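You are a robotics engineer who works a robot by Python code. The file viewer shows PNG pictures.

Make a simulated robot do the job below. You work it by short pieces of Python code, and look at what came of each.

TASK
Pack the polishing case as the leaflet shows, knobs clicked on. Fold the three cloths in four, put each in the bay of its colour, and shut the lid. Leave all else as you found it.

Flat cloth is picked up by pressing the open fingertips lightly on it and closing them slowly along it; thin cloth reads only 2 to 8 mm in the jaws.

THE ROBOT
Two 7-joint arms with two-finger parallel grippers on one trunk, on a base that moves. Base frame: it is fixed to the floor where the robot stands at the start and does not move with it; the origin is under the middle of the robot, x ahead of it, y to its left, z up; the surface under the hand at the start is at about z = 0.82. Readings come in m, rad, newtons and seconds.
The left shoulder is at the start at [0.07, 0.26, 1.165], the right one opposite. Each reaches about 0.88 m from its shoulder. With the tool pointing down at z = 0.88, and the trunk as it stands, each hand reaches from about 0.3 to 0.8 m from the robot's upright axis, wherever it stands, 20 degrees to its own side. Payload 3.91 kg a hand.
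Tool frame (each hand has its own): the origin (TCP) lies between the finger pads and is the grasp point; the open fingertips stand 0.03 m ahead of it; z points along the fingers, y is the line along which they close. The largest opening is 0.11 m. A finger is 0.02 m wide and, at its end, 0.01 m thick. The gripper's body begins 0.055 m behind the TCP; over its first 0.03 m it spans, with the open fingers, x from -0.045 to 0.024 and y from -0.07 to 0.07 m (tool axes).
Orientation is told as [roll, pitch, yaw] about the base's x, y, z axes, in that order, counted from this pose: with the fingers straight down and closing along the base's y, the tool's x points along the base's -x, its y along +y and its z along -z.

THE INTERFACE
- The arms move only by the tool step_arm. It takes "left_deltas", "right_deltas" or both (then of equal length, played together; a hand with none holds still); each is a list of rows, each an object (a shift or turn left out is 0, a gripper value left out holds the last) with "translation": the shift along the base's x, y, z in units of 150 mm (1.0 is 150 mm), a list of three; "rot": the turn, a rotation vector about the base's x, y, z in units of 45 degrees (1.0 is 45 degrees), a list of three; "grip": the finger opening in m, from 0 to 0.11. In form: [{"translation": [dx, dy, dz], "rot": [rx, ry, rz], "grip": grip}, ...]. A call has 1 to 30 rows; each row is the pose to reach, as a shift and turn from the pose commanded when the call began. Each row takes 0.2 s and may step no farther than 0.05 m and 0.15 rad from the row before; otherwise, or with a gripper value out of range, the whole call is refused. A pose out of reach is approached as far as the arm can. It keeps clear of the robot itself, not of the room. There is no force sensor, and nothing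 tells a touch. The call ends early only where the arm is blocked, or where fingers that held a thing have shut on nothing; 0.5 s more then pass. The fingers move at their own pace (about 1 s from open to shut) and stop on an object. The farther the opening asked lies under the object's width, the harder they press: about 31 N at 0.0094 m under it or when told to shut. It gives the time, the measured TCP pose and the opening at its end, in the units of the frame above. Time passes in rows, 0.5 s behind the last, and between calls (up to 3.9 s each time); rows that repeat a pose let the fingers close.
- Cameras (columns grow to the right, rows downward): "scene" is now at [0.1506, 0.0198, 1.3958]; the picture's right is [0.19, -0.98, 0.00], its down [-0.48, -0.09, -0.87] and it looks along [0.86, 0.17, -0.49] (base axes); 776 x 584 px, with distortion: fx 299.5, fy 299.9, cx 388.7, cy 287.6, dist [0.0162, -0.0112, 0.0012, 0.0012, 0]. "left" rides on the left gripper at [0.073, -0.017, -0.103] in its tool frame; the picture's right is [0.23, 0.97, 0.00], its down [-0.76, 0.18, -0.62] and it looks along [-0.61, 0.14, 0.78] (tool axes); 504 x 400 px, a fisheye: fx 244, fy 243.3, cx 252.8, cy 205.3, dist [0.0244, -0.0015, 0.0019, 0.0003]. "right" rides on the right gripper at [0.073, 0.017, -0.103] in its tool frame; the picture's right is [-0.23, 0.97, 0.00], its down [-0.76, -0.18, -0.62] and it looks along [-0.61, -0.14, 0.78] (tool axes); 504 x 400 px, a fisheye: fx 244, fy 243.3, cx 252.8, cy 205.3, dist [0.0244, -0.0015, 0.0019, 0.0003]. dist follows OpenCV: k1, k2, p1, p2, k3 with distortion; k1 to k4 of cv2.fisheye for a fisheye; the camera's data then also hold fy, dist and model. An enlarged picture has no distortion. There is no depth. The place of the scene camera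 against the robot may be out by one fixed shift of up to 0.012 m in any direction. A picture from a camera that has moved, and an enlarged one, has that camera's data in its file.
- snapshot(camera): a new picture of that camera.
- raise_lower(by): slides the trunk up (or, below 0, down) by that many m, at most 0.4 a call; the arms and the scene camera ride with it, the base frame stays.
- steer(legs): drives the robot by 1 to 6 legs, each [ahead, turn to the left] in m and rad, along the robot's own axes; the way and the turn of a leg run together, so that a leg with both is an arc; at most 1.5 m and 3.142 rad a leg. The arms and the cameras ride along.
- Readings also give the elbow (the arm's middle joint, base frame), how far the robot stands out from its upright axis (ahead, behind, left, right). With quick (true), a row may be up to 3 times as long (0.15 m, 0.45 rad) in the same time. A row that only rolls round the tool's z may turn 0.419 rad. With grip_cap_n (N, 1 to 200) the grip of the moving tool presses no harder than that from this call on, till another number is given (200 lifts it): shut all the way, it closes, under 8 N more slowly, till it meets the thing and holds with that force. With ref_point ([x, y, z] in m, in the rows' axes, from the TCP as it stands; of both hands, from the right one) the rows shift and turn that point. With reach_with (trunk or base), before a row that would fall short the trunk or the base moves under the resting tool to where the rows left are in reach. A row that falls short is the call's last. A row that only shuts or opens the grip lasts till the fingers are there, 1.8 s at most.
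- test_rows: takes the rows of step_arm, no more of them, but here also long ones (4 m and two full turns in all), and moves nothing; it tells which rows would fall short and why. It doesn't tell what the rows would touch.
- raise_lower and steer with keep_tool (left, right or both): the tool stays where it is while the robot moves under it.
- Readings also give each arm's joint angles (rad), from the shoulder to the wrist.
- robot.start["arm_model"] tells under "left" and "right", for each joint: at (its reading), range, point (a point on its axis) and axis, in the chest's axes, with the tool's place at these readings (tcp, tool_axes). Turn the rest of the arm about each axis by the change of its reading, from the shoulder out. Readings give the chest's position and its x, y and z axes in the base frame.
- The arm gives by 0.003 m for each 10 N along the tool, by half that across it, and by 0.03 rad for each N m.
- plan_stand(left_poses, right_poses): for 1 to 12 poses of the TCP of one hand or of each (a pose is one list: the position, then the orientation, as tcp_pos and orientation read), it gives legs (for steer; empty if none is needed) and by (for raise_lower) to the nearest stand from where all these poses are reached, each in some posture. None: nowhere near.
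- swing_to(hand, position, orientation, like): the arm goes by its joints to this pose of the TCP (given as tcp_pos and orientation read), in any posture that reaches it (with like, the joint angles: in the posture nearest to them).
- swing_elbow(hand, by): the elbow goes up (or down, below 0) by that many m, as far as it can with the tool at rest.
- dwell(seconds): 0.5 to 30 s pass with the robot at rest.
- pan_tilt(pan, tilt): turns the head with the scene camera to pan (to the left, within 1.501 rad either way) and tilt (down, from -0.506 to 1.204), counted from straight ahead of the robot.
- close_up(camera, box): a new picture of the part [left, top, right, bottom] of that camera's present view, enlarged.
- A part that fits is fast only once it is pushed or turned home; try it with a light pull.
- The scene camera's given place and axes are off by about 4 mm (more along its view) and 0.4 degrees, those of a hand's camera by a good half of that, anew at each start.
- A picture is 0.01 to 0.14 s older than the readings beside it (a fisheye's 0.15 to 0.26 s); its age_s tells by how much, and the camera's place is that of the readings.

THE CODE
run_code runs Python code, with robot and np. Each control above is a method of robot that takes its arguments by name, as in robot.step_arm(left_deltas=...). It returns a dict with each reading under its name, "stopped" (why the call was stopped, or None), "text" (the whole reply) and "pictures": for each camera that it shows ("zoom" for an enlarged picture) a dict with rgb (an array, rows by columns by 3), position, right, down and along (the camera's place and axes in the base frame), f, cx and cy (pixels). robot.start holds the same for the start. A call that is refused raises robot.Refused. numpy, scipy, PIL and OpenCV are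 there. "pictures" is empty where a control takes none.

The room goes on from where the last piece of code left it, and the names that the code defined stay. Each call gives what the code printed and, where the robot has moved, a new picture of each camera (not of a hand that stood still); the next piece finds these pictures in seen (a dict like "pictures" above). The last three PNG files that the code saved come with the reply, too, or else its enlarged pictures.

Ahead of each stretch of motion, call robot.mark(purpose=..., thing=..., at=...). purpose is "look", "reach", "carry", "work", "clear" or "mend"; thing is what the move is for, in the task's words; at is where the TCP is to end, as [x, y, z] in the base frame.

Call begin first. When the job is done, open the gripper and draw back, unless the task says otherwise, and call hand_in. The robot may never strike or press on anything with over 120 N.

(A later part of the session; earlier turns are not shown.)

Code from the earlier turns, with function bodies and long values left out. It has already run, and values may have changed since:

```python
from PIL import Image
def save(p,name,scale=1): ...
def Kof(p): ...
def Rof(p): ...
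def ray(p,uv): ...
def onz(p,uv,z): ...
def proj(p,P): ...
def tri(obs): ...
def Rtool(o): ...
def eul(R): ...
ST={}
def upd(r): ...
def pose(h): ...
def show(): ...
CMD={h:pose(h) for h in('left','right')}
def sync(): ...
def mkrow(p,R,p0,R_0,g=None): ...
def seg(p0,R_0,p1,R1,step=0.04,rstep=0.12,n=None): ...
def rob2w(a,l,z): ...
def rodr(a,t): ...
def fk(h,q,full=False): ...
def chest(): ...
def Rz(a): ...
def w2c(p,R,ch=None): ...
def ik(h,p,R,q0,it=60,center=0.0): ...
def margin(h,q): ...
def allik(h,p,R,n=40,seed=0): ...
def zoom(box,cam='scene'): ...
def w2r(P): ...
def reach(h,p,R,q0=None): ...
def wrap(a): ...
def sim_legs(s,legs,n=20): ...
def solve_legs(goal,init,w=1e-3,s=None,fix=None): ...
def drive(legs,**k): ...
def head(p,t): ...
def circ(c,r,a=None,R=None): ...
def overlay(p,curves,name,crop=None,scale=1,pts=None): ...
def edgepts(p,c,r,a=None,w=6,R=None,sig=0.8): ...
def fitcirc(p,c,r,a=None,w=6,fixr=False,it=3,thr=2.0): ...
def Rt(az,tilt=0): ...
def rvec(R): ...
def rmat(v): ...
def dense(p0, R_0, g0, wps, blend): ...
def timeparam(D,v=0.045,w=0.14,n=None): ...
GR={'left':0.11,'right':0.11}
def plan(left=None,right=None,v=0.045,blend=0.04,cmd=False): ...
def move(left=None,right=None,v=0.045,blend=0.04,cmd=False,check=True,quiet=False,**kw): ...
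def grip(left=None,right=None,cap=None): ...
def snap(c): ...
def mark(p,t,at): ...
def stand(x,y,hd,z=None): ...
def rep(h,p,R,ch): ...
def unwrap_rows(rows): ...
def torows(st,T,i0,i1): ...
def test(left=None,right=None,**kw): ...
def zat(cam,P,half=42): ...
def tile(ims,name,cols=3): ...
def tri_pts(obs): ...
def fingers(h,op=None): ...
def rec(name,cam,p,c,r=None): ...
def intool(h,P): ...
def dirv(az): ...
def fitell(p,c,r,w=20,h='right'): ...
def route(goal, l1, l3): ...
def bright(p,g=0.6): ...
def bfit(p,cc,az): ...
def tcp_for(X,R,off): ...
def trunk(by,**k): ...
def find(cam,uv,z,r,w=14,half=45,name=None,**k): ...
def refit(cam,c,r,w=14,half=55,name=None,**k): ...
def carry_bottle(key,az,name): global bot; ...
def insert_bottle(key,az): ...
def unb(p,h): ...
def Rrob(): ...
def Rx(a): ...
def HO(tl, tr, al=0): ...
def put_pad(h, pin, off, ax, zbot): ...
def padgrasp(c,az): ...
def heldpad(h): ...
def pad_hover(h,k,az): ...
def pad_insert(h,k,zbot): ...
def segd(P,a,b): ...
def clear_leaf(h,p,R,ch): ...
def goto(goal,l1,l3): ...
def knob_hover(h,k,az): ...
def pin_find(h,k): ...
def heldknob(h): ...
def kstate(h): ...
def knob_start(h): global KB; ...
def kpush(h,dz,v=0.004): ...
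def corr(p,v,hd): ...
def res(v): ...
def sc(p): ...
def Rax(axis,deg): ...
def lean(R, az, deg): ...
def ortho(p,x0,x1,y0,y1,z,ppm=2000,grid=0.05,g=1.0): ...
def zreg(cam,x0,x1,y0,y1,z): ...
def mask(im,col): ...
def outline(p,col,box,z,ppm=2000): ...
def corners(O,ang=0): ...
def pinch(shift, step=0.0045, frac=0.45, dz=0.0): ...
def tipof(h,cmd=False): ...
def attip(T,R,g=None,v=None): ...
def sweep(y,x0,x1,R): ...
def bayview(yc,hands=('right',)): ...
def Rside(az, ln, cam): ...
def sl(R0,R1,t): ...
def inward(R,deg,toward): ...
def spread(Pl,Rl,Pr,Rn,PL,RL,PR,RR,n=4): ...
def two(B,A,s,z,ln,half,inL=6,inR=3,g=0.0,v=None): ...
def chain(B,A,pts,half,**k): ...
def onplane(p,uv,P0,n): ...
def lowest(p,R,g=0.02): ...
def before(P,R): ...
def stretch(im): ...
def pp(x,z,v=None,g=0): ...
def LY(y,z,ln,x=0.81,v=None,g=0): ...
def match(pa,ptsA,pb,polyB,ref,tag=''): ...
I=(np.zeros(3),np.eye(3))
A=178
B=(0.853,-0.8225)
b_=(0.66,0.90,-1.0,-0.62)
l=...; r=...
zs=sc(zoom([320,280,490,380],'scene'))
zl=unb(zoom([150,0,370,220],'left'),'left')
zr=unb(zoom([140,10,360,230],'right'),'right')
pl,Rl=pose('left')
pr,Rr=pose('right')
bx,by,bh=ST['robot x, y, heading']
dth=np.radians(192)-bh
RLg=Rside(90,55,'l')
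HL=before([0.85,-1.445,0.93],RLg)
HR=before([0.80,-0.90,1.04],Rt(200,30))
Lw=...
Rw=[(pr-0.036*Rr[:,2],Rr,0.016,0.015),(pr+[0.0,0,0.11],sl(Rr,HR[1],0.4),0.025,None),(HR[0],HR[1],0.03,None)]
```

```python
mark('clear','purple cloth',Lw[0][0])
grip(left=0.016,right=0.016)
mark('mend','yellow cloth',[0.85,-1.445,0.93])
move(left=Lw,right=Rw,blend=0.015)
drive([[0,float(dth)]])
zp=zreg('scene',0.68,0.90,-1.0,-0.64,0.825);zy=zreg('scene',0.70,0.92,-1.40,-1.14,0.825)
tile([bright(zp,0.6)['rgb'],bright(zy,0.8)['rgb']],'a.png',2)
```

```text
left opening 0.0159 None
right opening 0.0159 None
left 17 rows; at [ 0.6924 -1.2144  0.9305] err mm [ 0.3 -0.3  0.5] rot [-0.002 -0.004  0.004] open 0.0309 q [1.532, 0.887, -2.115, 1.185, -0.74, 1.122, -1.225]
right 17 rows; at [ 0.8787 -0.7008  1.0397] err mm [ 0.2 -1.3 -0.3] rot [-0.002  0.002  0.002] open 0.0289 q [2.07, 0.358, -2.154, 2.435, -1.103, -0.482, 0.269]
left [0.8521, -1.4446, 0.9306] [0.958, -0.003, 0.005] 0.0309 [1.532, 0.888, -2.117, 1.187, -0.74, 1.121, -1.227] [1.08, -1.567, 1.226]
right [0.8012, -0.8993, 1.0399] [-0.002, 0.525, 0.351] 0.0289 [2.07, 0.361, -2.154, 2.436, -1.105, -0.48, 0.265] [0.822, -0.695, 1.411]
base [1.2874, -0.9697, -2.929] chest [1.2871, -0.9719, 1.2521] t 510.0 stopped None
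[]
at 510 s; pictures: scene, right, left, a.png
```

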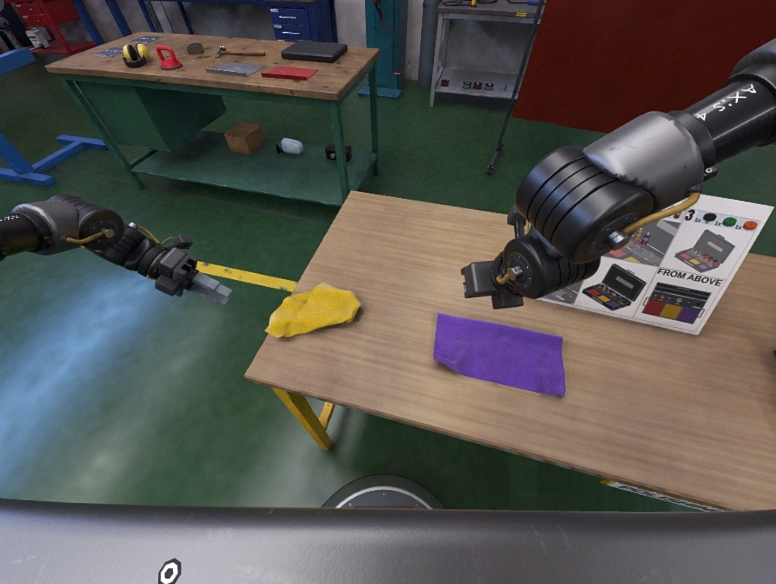

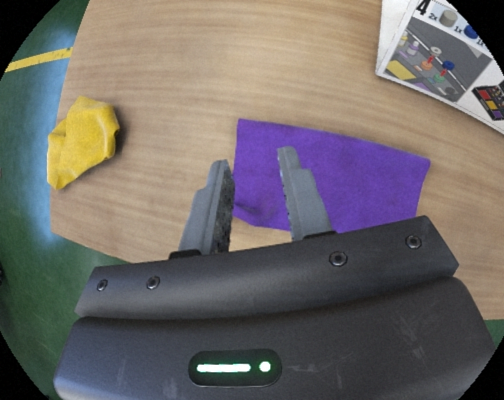

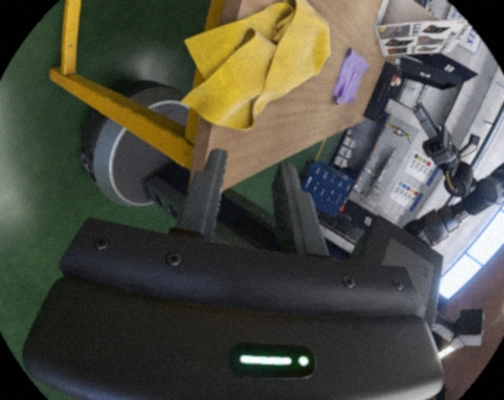

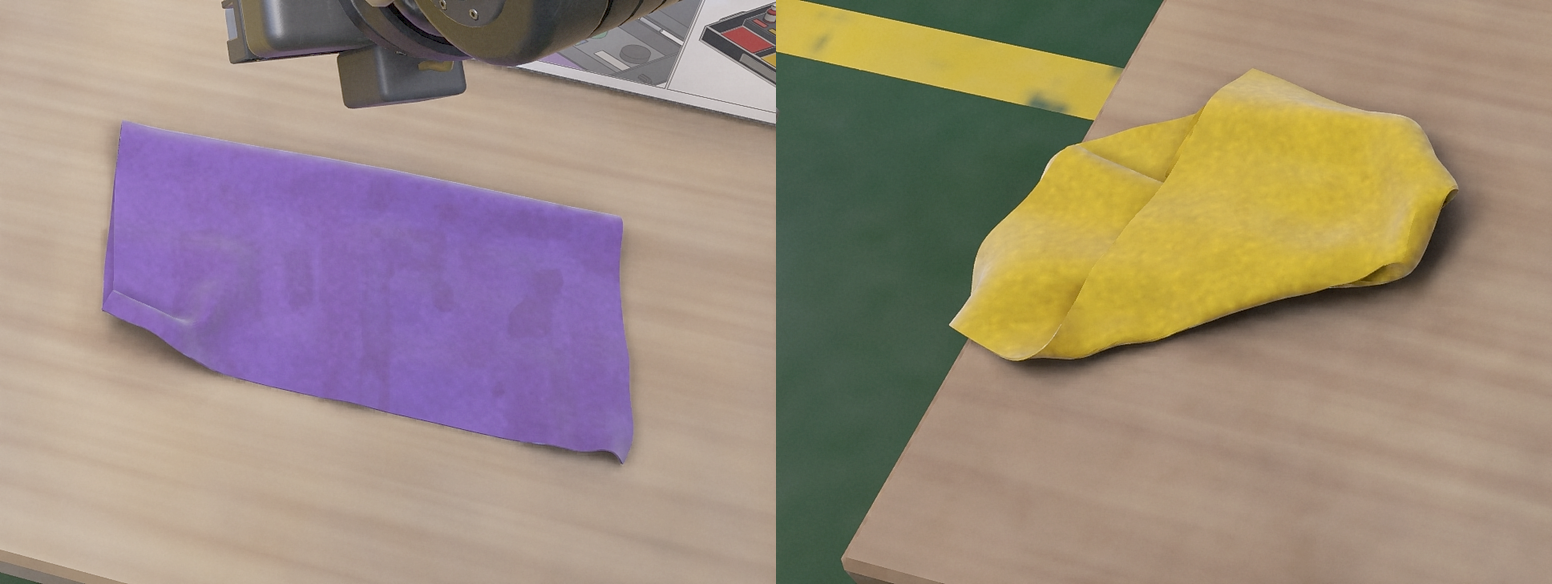

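```python
zl=unb(zoom([160,0,320,160],'left'),'left');zy=sc(zoom([250,290,330,350],'scene'))
Image.fromarray(bright(zl,0.8)['rgb']).resize((1008,1008),Image.LANCZOS).save('a.png');Image.fromarray(zy['rgb']).save('b.png')
Image.fromarray(stretch(ortho(zp,0.68,0.90,-1.0,-0.64,0.826,2500,grid=0.02,g=0.7))).save('c.png')
```

```text
at 510 s; pictures: a.png, b.png, c.png
```

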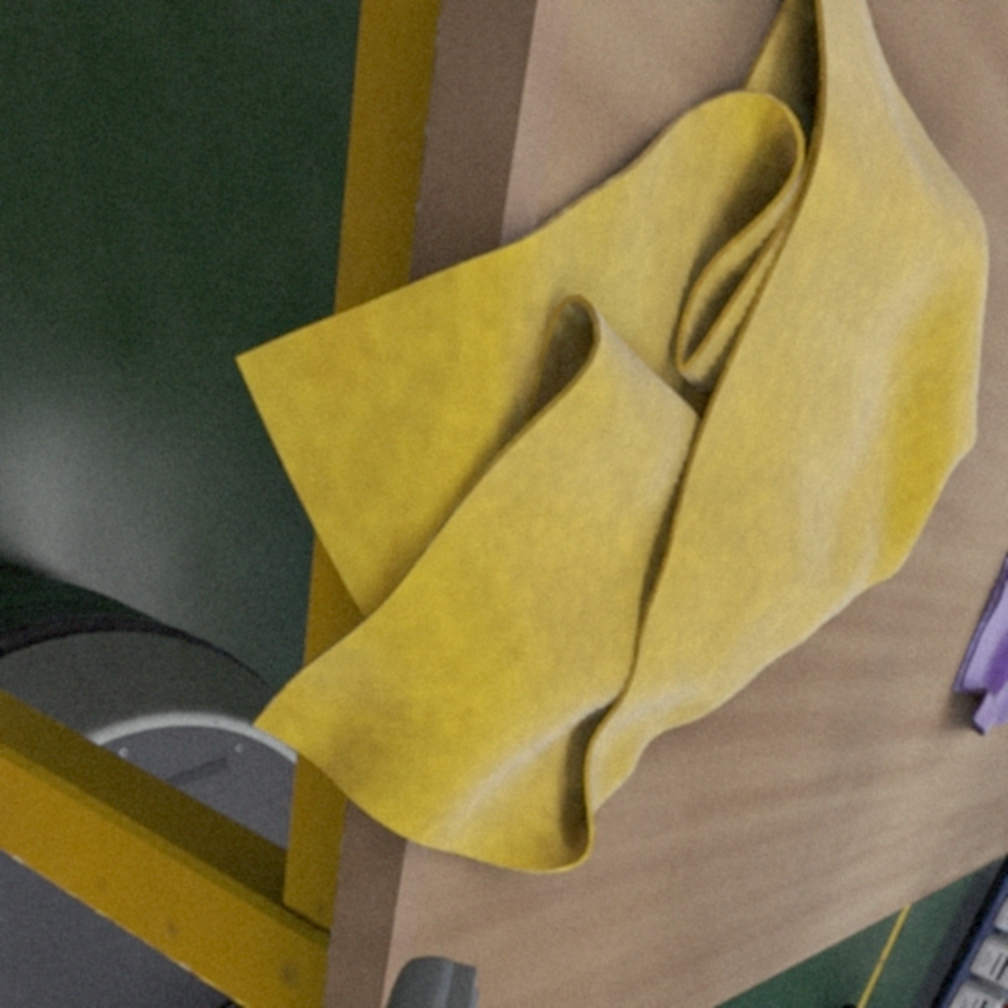

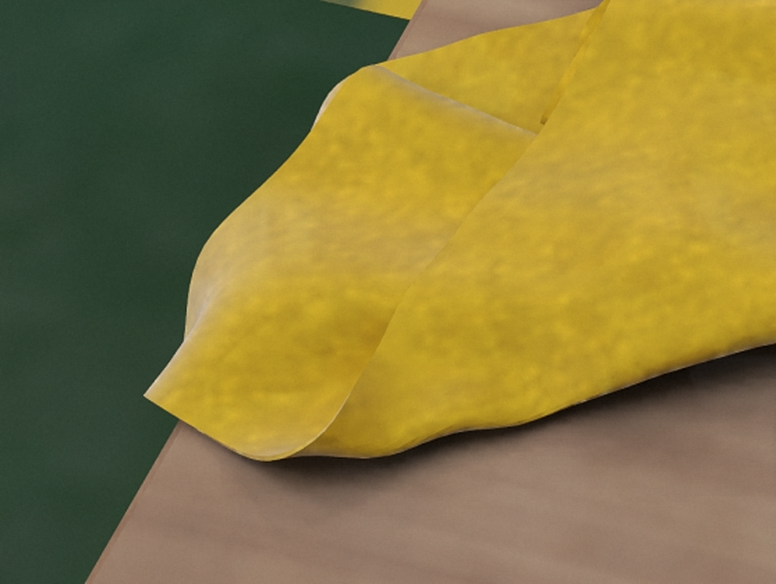

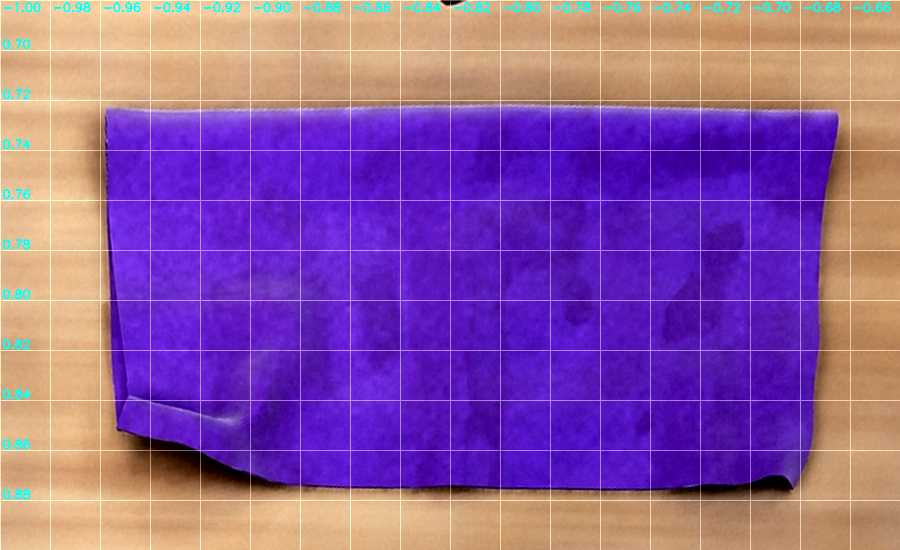

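```python
X,e=tri([(zy,(145,396)),(zl,(127.5,362))]);print(X,e)
match(zl,np.array([(290,685),(330,650),(370,617),(440,530),(510,445)])/2,zy,[(145,396),(165,365),(185,338),(188,300),(196,262),(215,230),(260,190),(310,135)],I,'far')
match(zl,np.array([(300,755),(350,800),(400,835),(480,860),(560,870)])/2,zy,[(145,396),(180,420),(230,450),(270,460),(300,450),(330,420)],I,'near')
print('table edge',onz(zl,(200,440),0.821),onz(zl,(256,100),0.821),onz(zy,(180,425),0.821))
```

```text
[ 0.8536 -1.3721  0.7914] [0.00011241926282030647, 0.00011241926282050497]
far [145.  342.5] [ 0.8441 -1.3679  0.7969] e 0.0 [171. 358.] tool [ 0.8441 -1.3679  0.7969]
far [165. 325.] [ 0.8346 -1.3653  0.8052] e 0.0 [187. 312.] tool [ 0.8346 -1.3653  0.8052]
far [185.  308.5] [ 0.8257 -1.3644  0.8146] e 0.0 [196. 264.] tool [ 0.8257 -1.3644  0.8146]
far [220. 265.] [ 0.8081 -1.3555  0.8221] e 0.0 [250. 199.] tool [ 0.8081 -1.3555  0.8221]
far [255.  222.5] [ 0.792  -1.3463  0.8285] e 0.0 [304. 142.] tool [ 0.792  -1.3463  0.8285]
near [150.  377.5] [ 0.8577 -1.3669  0.8003] e 0.0 [145. 396.] tool [ 0.8577 -1.3669  0.8003]
near [175. 400.] [ 0.8636 -1.3609  0.8112] e 0.0009 [145. 396.] tool [ 0.8636 -1.3609  0.8112]
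near [200.  417.5] [ 0.8686 -1.3548  0.8217] e 0.0009 [145. 396.] tool [ 0.8686 -1.3548  0.8217]
near [240. 430.] [ 0.8776 -1.3297  0.8266] e 0.0 [213. 440.] tool [ 0.8776 -1.3297  0.8266]
near [280. 435.] [ 0.8809 -1.3055  0.8354] e 0.0 [290. 453.] tool [ 0.8809 -1.3055  0.8354]
table edge [ 0.881  -1.3525  0.821 ] [ 0.7585 -1.3466  0.821 ] [ 0.873  -1.3426  0.821 ]
at 510 s; pictures: none, as the robot has not moved
```

```python
pl,Rl=pose('left')
for az,ln in ((118,88),(118,80),(112,80),(112,72)):
  for cam in 'r':
    RG=Rside(az,ln,cam);T=np.array([0.849,-1.353,0.81]);P=T-0.03*RG[:,2];pre=P-0.06*RG[:,2]
    Lw=[((pl+pre)/2+[0,-0.01,0.01],sl(Rl,RG,0.55),0.05,None),(pre,RG,0.05,None)]
    print(az,ln,cam,test(left=Lw+[(P,RG,0.05,None)])[1][:200],rep('left',P,RG,chest())[:2])
    RG2=Rside(az-25,ln,'l');P2=T-0.03*RG2[:,2];pre2=P2-0.06*RG2[:,2]
    print(az-25,ln,'l',test(left=[(pre2,RG2,0.05,None),(P2,RG2,0.05,None)])[1][:200],rep('left',P2,RG2,chest())[:2])
```

```text
118 88 r every row is in reach (array([ 0.56,  0.85, -1.22,  1.09, -0.15,  1.14,  2.24]), 0.77)
93 88 l left hand would fall short: row 5, 6 (row 5: the arm is stretched; short by 0.011 m and 0.07 rad; another posture of the arm reaches the last pose; with reach_with the robot looks for a place from whi (array([ 0.85,  0.55, -1.72,  0.43,  0.06,  1.78, -0.75]), 0.23)
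118 80 r every row is in reach (array([ 0.63,  0.93, -1.31,  1.22, -0.17,  0.96,  2.25]), 0.75)
93 80 l every row is in reach (array([ 0.92,  0.67, -1.88,  0.69,  0.34,  1.54, -0.52]), 0.47)
112 80 r every row is in reach (array([ 0.72,  0.88, -1.36,  1.11, -0.34,  1.08,  2.13]), 0.87)
87 80 l left hand would fall short: row 4 (row 4: the arm is stretched; short by 0.005 m and 0.035 rad; another posture of the arm reaches the last pose; with reach_with the robot looks for a place from which (array([ 0.95,  0.58, -1.91,  0.53,  0.2 ,  1.7 , -0.64]), 0.31)
112 72 r left hand would fall short: row 21, 22, 23, 24 (row 21: joint 3, 7 at its end (1 is at the shoulder); short by 0.006 m and 0.14 rad; another posture of the arm reaches the last pose; with reach_with t (array([ 0.79,  0.94, -1.42,  1.23, -0.37,  0.91,  2.15]), 0.85)
87 72 l every row is in reach (array([ 1.1 ,  0.67, -2.11,  0.8 ,  0.1 ,  1.46, -0.75]), 0.46)
at 510 s; pictures: scene
```

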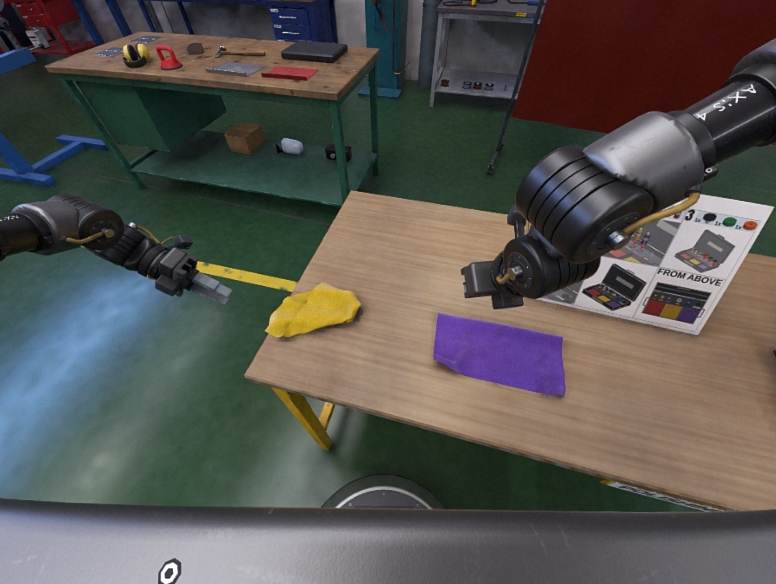

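```python
RG=Rside(96,80,'l');T=np.array([0.8515,-1.350,0.807]);P=T-0.03*RG[:,2];pre=P-0.045*RG[:,2]
print(test(left=[(pre,RG,0.05,None),(P,RG,0.05,None)]))
mark('mend','yellow cloth',pre)
move(left=[(pre,RG,0.05,None)],v=0.035)
zl=unb(zoom([170,50,350,230],'left'),'left');zy=sc(zoom([215,295,315,370],'scene'))
Image.fromarray(bright(zl,0.8)['rgb']).resize((1008,1008),Image.LANCZOS).save('a.png');Image.fromarray(zy['rgb']).save('b.png')
print(proj(zl,X),proj(zl,[[0.85,-1.351,0.821],[0.87,-1.352,0.821],[0.83,-1.35,0.821]]))
```

```text
(6, 'every row is in reach')
left 5 rows; at [ 0.8596 -1.4239  0.8197] err mm [ 0.4 -0.4 -0.3] rot [0.002 0.    0.003] open 0.051 q [0.986, 0.668, -1.852, 0.592, -0.408, 1.627, -1.173]
[160.9316 288.4485] [[265.5525 286.1974]
 [249.1859 342.8815]
 [283.6974 223.3546]]
at 512 s; pictures: scene, left, a.png, b.png
```

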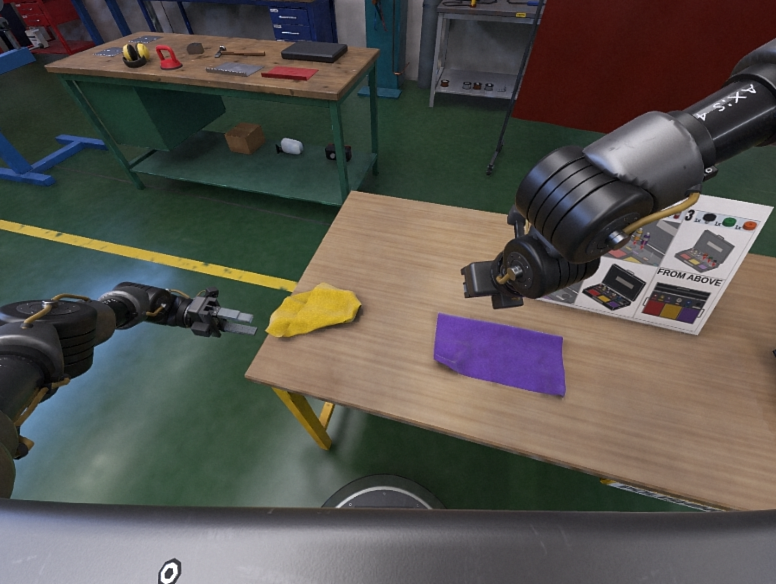

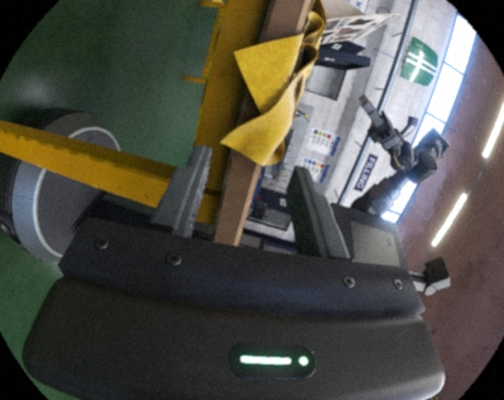

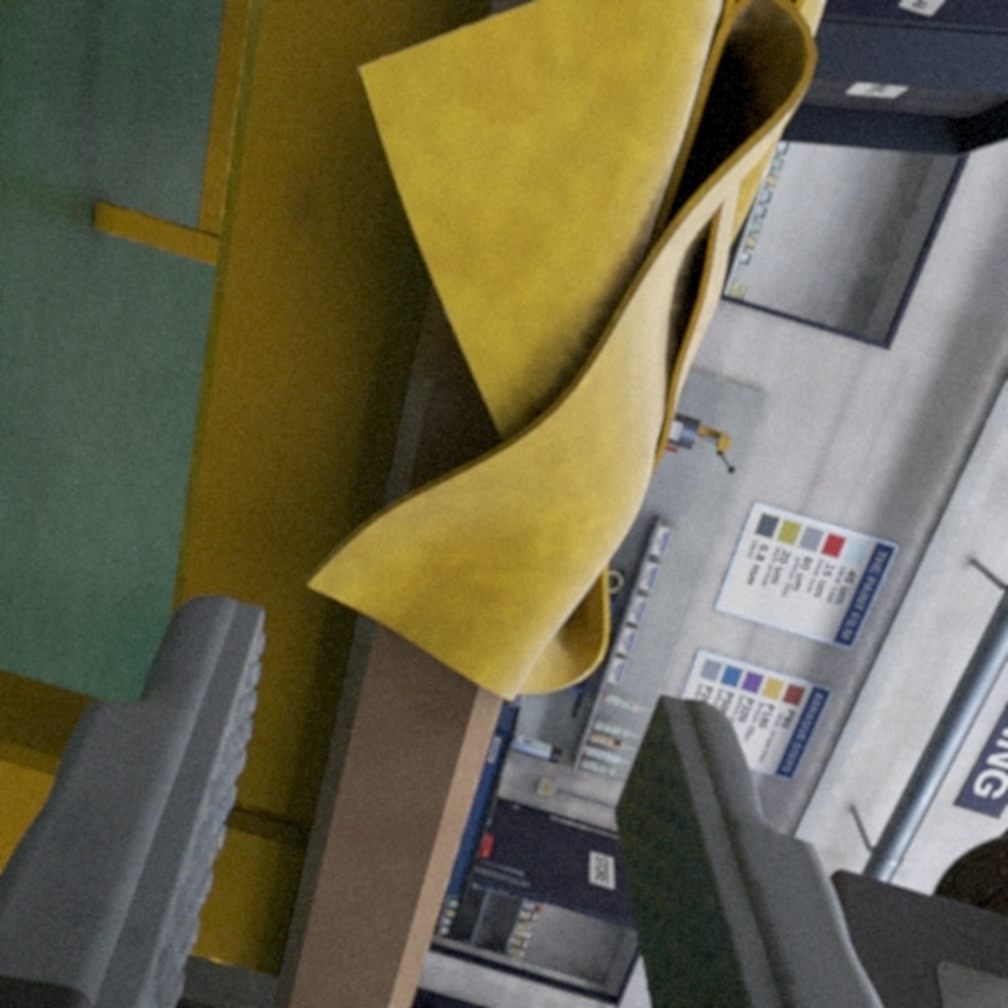

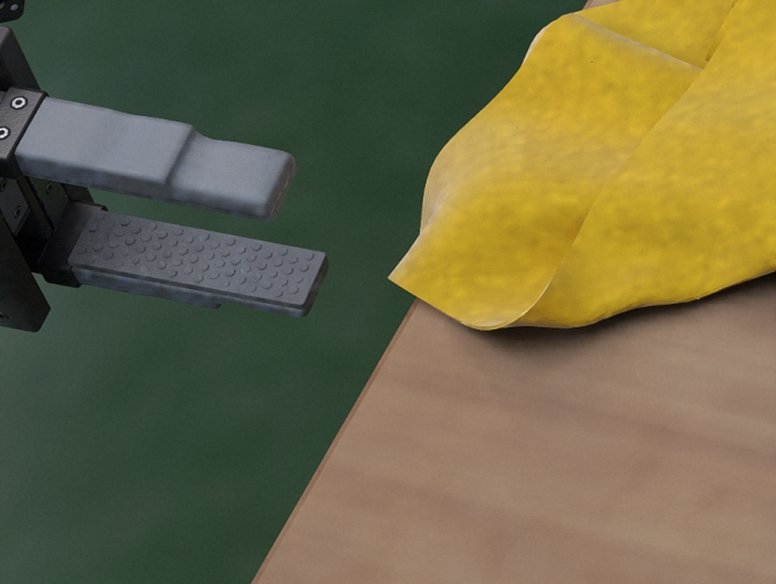

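```python
X,e=tri([(zy,(388,276)),(zl,(154,292.5))]);print(X,e)
print([onz(zy,uv,0.819).round(4) for uv in ((414,301),(335,440),(253,580),(588,3))])
match(zl,np.array([(350,603),(420,645),(470,675),(512,698)])/2,zy,[(388,276),(415,296),(440,312),(470,327),(500,329)],I,'near')
pl,Rl=pose('left');print(Rl.T@(X-pl))
for nm,uv in (('lower tip near corner',(306,316)),('lower tip far corner',(327,254))):
    P_=pl+Rl@np.array([-0.01 if 'near' in nm else 0.01,-0.0255*np.sign(Rl[2,1]),0.03]);print(nm,P_,proj(zy,P_),uv)
```

```text
[ 0.8535 -1.3735  0.7903] [0.0013797658067496894, 0.0013797658067495157]
[array([ 0.872 , -1.3446,  0.819 ]), array([ 0.9201, -1.3453,  0.819 ]), array([ 0.9649, -1.3467,  0.819 ]), array([ 0.7532, -1.3412,  0.819 ])]
near [175.  301.5] [ 0.8598 -1.3592  0.7945] e 0.0009 [415. 296.] tool [ 0.8598 -1.3592  0.7945]
near [210.  322.5] [ 0.8656 -1.3525  0.8065] e 0.0011 [415. 296.] tool [ 0.8656 -1.3525  0.8065]
near [235.  337.5] [ 0.8701 -1.3472  0.8159] e 0.0013 [415. 296.] tool [ 0.8701 -1.3472  0.8159]
near [256. 349.] [ 0.8739 -1.3425  0.8241] e 0.0012 [415. 296.] tool [ 0.8739 -1.3425  0.8241]
[ 0.0006 -0.0202  0.055 ]
lower tip near corner [ 0.8668 -1.3978  0.7894] [296.8795 300.9165] (306, 316)
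lower tip far corner [ 0.8469 -1.4     0.7894] [321.2326 247.6561] (327, 254)
at 512 s; pictures: none, as the robot has not moved
```

```python
mark('mend','yellow cloth',[0.856,-1.383,0.827])
move(left=[attip([0.8545,-1.347,0.806],RG,0.05,0.02)],quiet=True)
move(left=[attip([0.853,-1.356,0.8215],RG,0.0,0.0025),attip([0.853,-1.3561,0.8216],RG,0.0,0.0001)],cmd=True,blend=0.0001) if False else None
p0=pose('left')[0];pe=attip([0.853,-1.356,0.8215],RG)[0];n=7
rows=[{'translation':[float(v) for v in (pe-p0)*i/n/0.15],'grip':float(0.05*(1-i/n))} for i in range(1,n+1)];rows.append(dict(rows[-1]))
upd(robot.step_arm(left_deltas=rows));GR['left']=0.0;CMD['left']=(pe,RG);print(ST['left_opening'],pose('left')[0]-pe,ST['stopped'])
zl=unb(zoom([170,50,350,230],'left'),'left');zy=sc(zoom([225,290,325,365],'scene'))
tile([bright(zl,0.8)['rgb'],zy['rgb']],'a.png',2)
```

```text
0.002 [ 0.     -0.0006  0.0004] None
at 515 s; pictures: scene, left, a.png
```

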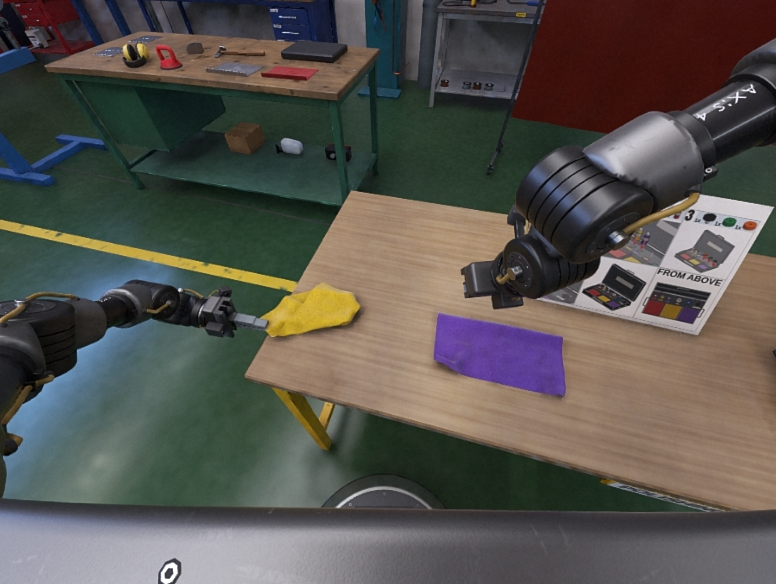

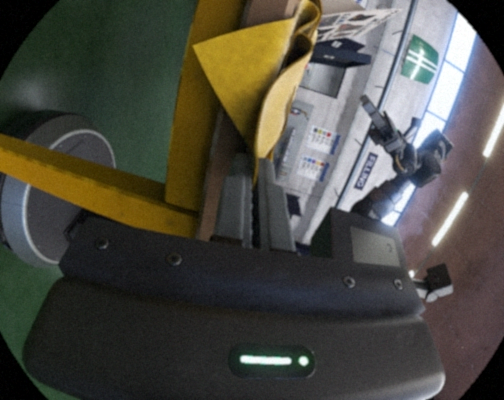

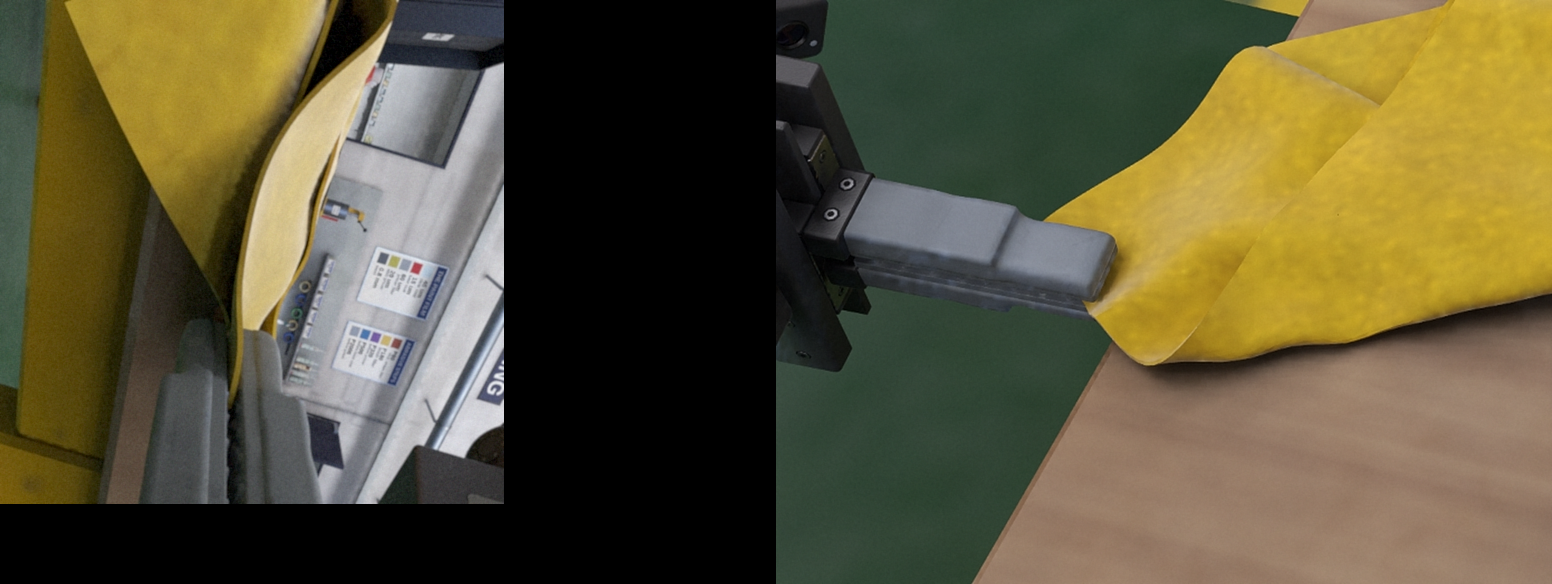

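```python
pl,Rl=pose('left');hd=np.degrees(ST['robot x, y, heading'][2])%360
PLh=rob2w(0.55,0.07,1.285);RLh=Rside(hd+10,35,'r')
Lw=[(pl+[0,0.02,0.07],Rside(96,65,'l'),0,None),(np.array([0.81,-1.27,1.08]),Rside(85,25,'l'),0,None),(np.array([0.775,-1.19,1.21]),lean(Rt(140),hd,15),0,None),(PLh,RLh,0,None)]
print(PLh,test(left=Lw,v=0.04))
mark('mend','yellow cloth',PLh)
move(left=Lw,v=0.04)
zs=sc(zoom([280,110,480,340],'scene'));Image.fromarray(bright(zs,0.7)['rgb']).save('a.png')
```

```text
[ 0.7642 -1.1531  1.285 ] (19, 'every row is in reach')
left 19 rows; at [ 0.7647 -1.1532  1.2855] err mm [ 0.5 -0.1  0.5] rot [0.002 0.008 0.003] open 0.002 q [2.501, 0.065, -1.988, 1.768, -1.223, 0.246, -1.328]
at 519 s; pictures: scene, left, a.png
```

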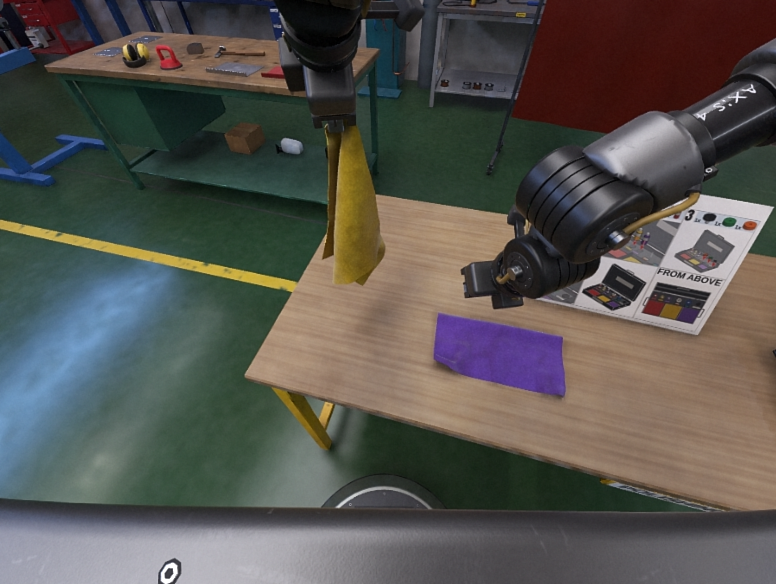

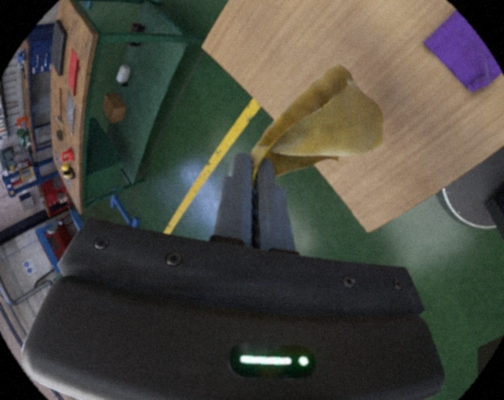

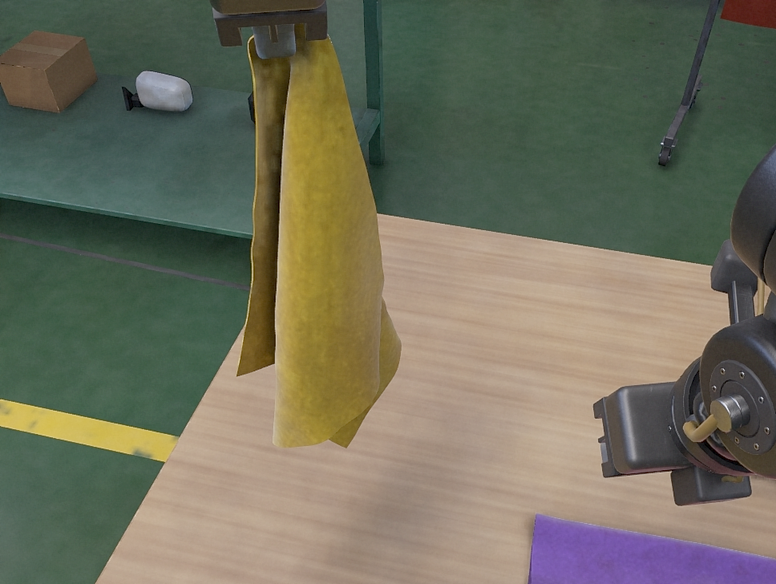

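```python
zs=sc(zoom([300,200,410,300],'scene'));zl=unb(zoom([240,40,410,210],'left'),'left');pR=unb(snap('right'),'right')
Image.fromarray(bright(zs,0.7)['rgb']).save('a.png');Image.fromarray(bright(zl,0.6)['rgb']).resize((1008,1008),Image.LANCZOS).save('b.png');Image.fromarray(bright(pR,0.7)['rgb']).resize((1008,800),Image.LANCZOS).save('c.png')
```

```text
at 523 s; pictures: a.png, b.png, c.png
```

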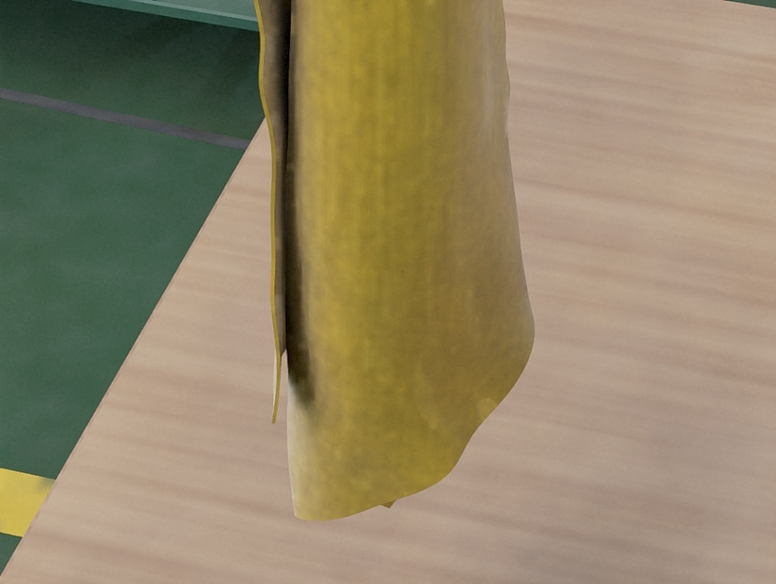

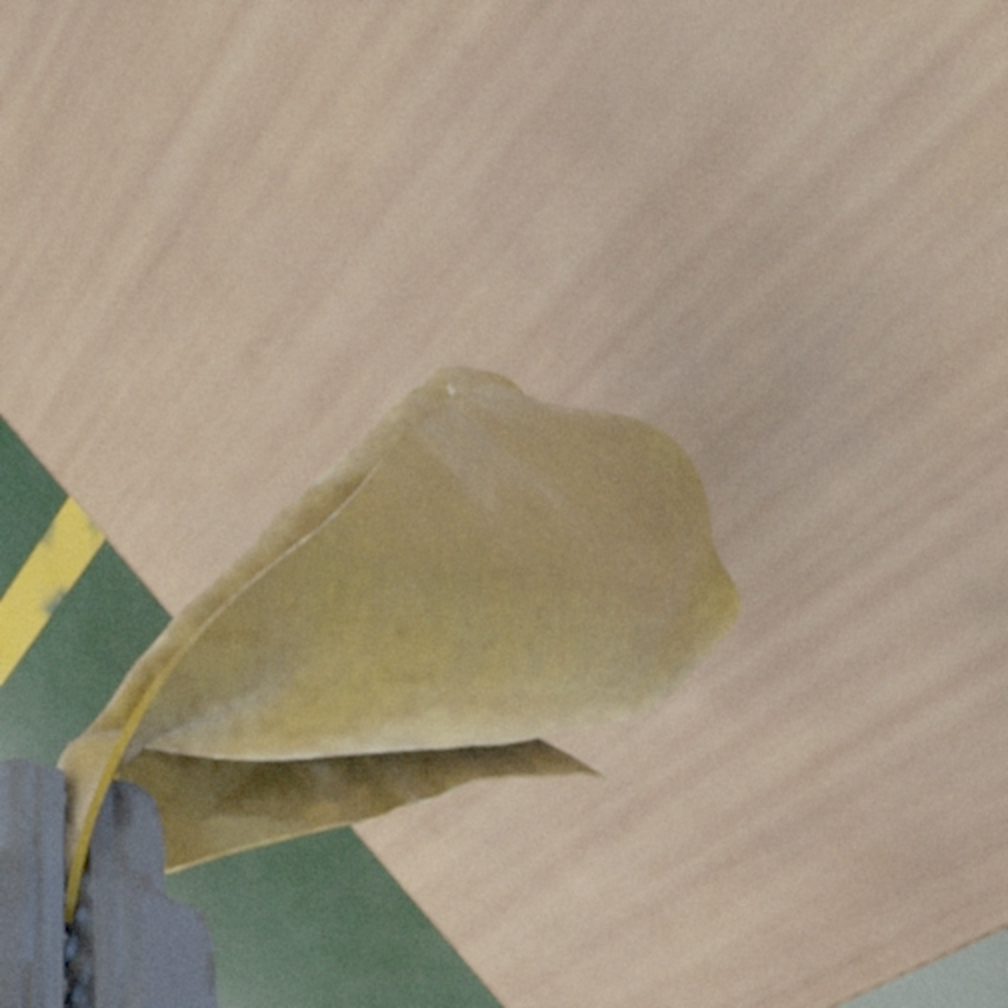

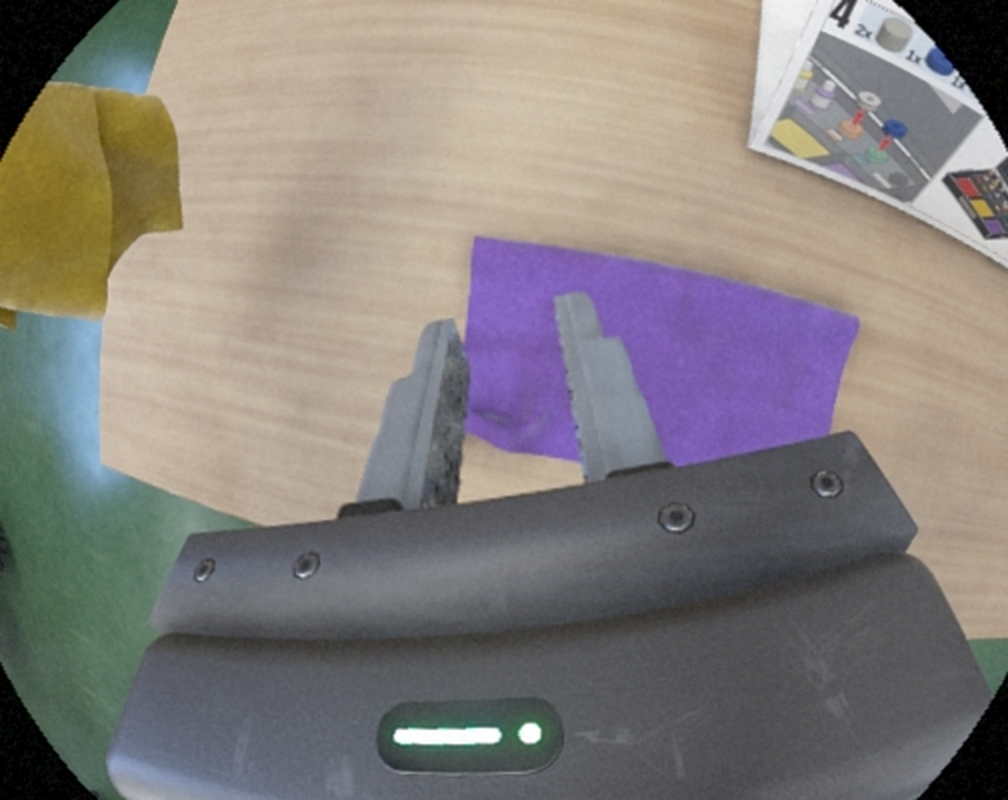

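```python
zr=unb(zoom([0,25,110,175],'right'),'right');Image.fromarray(bright(zr,0.6)['rgb']).save('c.png');print(zr['rgb'].shape)
print('N',tri([(zs,(274,422)),(zl,(299,387))]),tri([(zs,(274,422)),(zl,(299,387)),(pR,(7,164))]))
print('F',tri([(pR,(47,45)),(zl,(225,195))]))
print('low',tri([(zs,(388,507)),(pR,(91,114))]))
print('lobe',tri([(zs,(300,519)),(pR,(51,157))]),tri([(zs,(300,519)),(zl,(335,345))]))
match(zs,[(277,380),(276,330),(273,260),(274,180),(262,90)],zl,np.array([(598,774),(540,773),(470,778),(420,800),(360,822),(260,848),(168,872)])/2,I,'N')
match(zl,np.array([(570,757),(540,741)])/2,zs,[(274,422),(273,400),(277,375),(284,352),(288,340)],I,'Nlow');
```

```text
(504, 504, 3)
N (array([ 0.8123, -1.1725,  1.0178]), [0.0020835207369190776, 0.00208352073691893]) (array([ 0.8122, -1.1725,  1.0179]), [0.002118000842012426, 0.0020537312402499758, 0.00019089342967610118])
F (array([ 0.6905, -1.1318,  1.0136]), [0.00376911472243591, 0.003769114722435784])
low (array([ 0.7426, -1.1631,  0.892 ]), [0.0005166735949228142, 0.0005166735949227846])
lobe (array([ 0.8043, -1.1713,  0.9539]), [0.001717106357655322, 0.0017171063576553022]) (array([ 0.8105, -1.1617,  0.9652]), [0.006481367700525839, 0.006481367700525139])
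N (277, 380) [ 0.8108 -1.1681  1.037 ] e 0.0009 [299. 387.] tool [ 0.8108 -1.1681  1.037 ]
N (276, 330) [ 0.8067 -1.1665  1.0555] e 0.0 [291. 387.] tool [ 0.8067 -1.1665  1.0555]
N (273, 260) [ 0.7981 -1.1676  1.0771] e 0.0 [271. 387.] tool [ 0.7981 -1.1676  1.0771]
N (274, 180) [ 0.7912 -1.166   1.1033] e 0.0 [252. 388.] tool [ 0.7912 -1.166   1.1033]
N (262, 90) [ 0.784  -1.1685  1.1302] e 0.0 [223. 394.] tool [ 0.784  -1.1685  1.1302]
Nlow [285.  378.5] [ 0.8021 -1.1726  1.0293] e 0.0012 [277. 375.] tool [ 0.8021 -1.1726  1.0293]
Nlow [270.  370.5] [ 0.7926 -1.1782  1.0185] e 0.0021 [277. 375.] tool [ 0.7926 -1.1782  1.0185]
at 524 s; pictures: c.png
```

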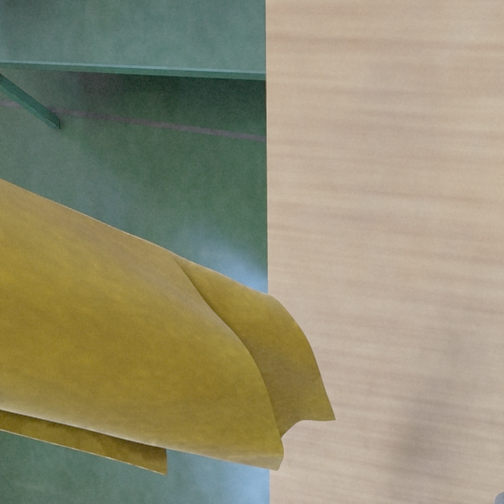

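```python
pl,Rl=pose('left');pr,Rr=pose('right')
Kb=np.array([0.808,-1.170,1.036]);done=False
for sh,yw,az,tl in (((0.04,-0.07),10,220,74),((0.035,-0.06),10,222,74),((0.03,-0.05),10,226,74),((0.03,-0.05),6,222,74)):
    sh=Rrob()@np.array([sh[0],sh[1],0]);Kn=pl+sh+Rz(np.radians(yw))@(Kb-pl)
    RG=Rt(az,tl);T=Kn+0.022*RG[:,2];P=T-0.03*RG[:,2];pre=P-0.06*RG[:,2]
    Rw=[((pr+pre)/2+Rrob()@[0.02,0,0],sl(Rr,RG,0.55),0.03,None),(pre,RG,0.03,None)];Lw=[(pl+sh,Rz(np.radians(yw))@Rl,0,None)]
    t=test(right=Rw+[(P,RG,0.03,None)],left=Lw,v=0.035)[1];t2=test(right=Rw,left=Lw,v=0.035)[1];print(sh,az,t[:200],t2[:100])
    if 'every' in t and 'every' in t2: done=True;break
if done:
    mark('mend','yellow cloth',pre)
    move(right=Rw,left=Lw,v=0.03)
```

```text
[-0.0537  0.0601  0.    ] 220 right hand would fall short: row 6, 7, 8, 9 (row 6: joint 2, 3, 5 at its end (1 is at the shoulder); short by 0.023 m and 0.105 rad; another posture of the arm reaches the last pose; with reach_with t right hand would fall short: row 6, 7 (row 6: joint 2, 3, 5 at its end (1 is at the shoulder); short
[-0.0468  0.0514  0.    ] 222 right hand would fall short: row 6, 7, 8, 9 (row 6: joint 2, 3 at its end (1 is at the shoulder); short by 0.023 m and 0.105 rad; another posture of the arm reaches the last pose; with reach_with the  right hand would fall short: row 6, 7, 8 (row 6: joint 3 at its end (1 is at the shoulder); short by
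[-0.0398  0.0426  0.    ] 226 right hand would fall short: row 8, 9 (row 8: joint 2, 3 at its end (1 is at the shoulder); short by 0.011 m and 0.0 rad; another posture of the arm reaches the last pose; with reach_with the robot lo every row is in reach
[-0.0398  0.0426  0.    ] 222 right hand would fall short: row 6, 7, 8 (row 6: the arm would meet the robot's body; short by 0.026 m and 0.105 rad; another posture of the arm reaches the last pose; with reach_with the robot looks  right hand would fall short: row 6, 7, 8 (row 6: joint 2, 3 at its end (1 is at the shoulder); short
at 524 s; pictures: scene
```

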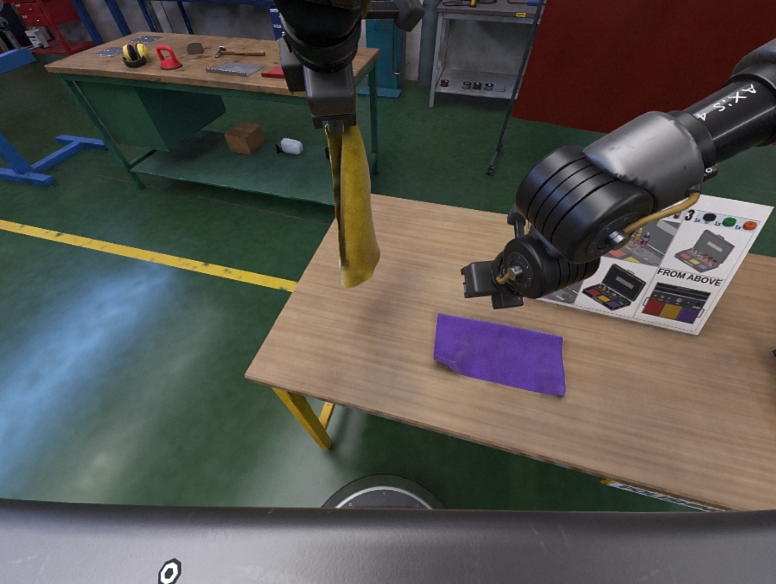

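```python
res=[]
for sh0,yw in (((0.045,-0.06),14),((0.06,-0.075),14)):
  for az,tl in ((226,75),(231,75),(226,82)):
    for via in ((0.0,0,0,0.55),(0.04,-0.03,0.0,0.6),(0.03,-0.05,0.02,0.8),(0.05,0.0,-0.02,0.4)):
      sh=Rrob()@np.array([sh0[0],sh0[1],0]);Kn=pl+sh+Rz(np.radians(yw))@(Kb-pl)
      RG=Rt(az,tl);T=Kn+0.022*RG[:,2];P=T-0.03*RG[:,2];pre=P-0.06*RG[:,2]
      Rw=[((pr+pre)/2+Rrob()@via[:3],sl(Rr,RG,via[3]),0.03,None),(pre,RG,0.03,None)];Lw=[(pl+sh,Rz(np.radians(yw))@Rl,0,None)]
      t=test(right=Rw+[(P,RG,0.03,None)],left=Lw,v=0.03)[1]
      good='every' in t and 'every' in test(right=Rw,left=Lw,v=0.03)[1]
      print(sh0,az,tl,via,good,'' if good else t[:70])
      if good: res.append((sh0,az,tl,via,Rw,Lw,Kn,pre))
```

```text
(0.045, -0.06) 226 75 (0.0, 0, 0, 0.55) False right hand would fall short: row 9, 10 (row 9: joint 3, 5 at its end (
(0.045, -0.06) 226 75 (0.04, -0.03, 0.0, 0.6) True 
(0.045, -0.06) 226 75 (0.03, -0.05, 0.02, 0.8) True 
(0.045, -0.06) 226 75 (0.05, 0.0, -0.02, 0.4) False right hand would fall short: row 7, 8, 9 (row 7: the arm can't take th
(0.045, -0.06) 231 75 (0.0, 0, 0, 0.55) True 
(0.045, -0.06) 231 75 (0.04, -0.03, 0.0, 0.6) True 
(0.045, -0.06) 231 75 (0.03, -0.05, 0.02, 0.8) True 
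(0.045, -0.06) 231 75 (0.05, 0.0, -0.02, 0.4) True 
(0.045, -0.06) 226 82 (0.0, 0, 0, 0.55) True 
(0.045, -0.06) 226 82 (0.04, -0.03, 0.0, 0.6) True 
(0.045, -0.06) 226 82 (0.03, -0.05, 0.02, 0.8) True 
(0.045, -0.06) 226 82 (0.05, 0.0, -0.02, 0.4) False right hand would fall short: row 6, 7, 8, 9, 10, 11 (row 6: the arm ca
(0.06, -0.075) 226 75 (0.0, 0, 0, 0.55) False right hand would fall short: row 6 (row 6: the arm can't take that pos
(0.06, -0.075) 226 75 (0.04, -0.03, 0.0, 0.6) True 
(0.06, -0.075) 226 75 (0.03, -0.05, 0.02, 0.8) True 
(0.06, -0.075) 226 75 (0.05, 0.0, -0.02, 0.4) True 
(0.06, -0.075) 231 75 (0.0, 0, 0, 0.55) True 
(0.06, -0.075) 231 75 (0.04, -0.03, 0.0, 0.6) True 
(0.06, -0.075) 231 75 (0.03, -0.05, 0.02, 0.8) True 
(0.06, -0.075) 231 75 (0.05, 0.0, -0.02, 0.4) True 
(0.06, -0.075) 226 82 (0.0, 0, 0, 0.55) False right hand would fall short: row 11 (row 11: joint 3, 5 at its end (1 
(0.06, -0.075) 226 82 (0.04, -0.03, 0.0, 0.6) True 
(0.06, -0.075) 226 82 (0.03, -0.05, 0.02, 0.8) True 
(0.06, -0.075) 226 82 (0.05, 0.0, -0.02, 0.4) False right hand would fall short: row 7 (row 7: the arm can't take that pos
at 524 s; pictures: scene
```

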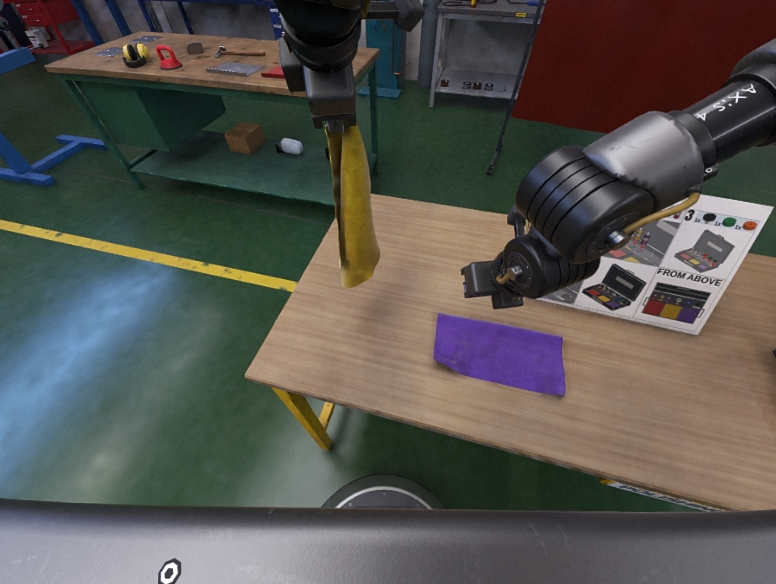

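```python
sh0,az,tl,via,Rw,Lw,Kn,pre=res[0]
mark('mend','yellow cloth',pre)
move(right=Rw,left=Lw,v=0.03)
```

```text
left 9 rows; at [ 0.7078 -1.1034  1.2851] err mm [-0.4  0.5 -0.4] rot [-0.002 -0.001 -0.004] open 0.002 q [2.459, -0.251, -2.152, 1.311, -1.253, 0.447, -1.3]
right 9 rows; at [ 0.8001 -1.063   1.0538] err mm [ 0.2 -0.5  0.2] rot [ 0.002 -0.001 -0.001] open 0.0289 q [0.588, 0.4, -1.121, 2.302, 0.337, -1.126, -2.66]
at 527 s; pictures: scene, right, left
```

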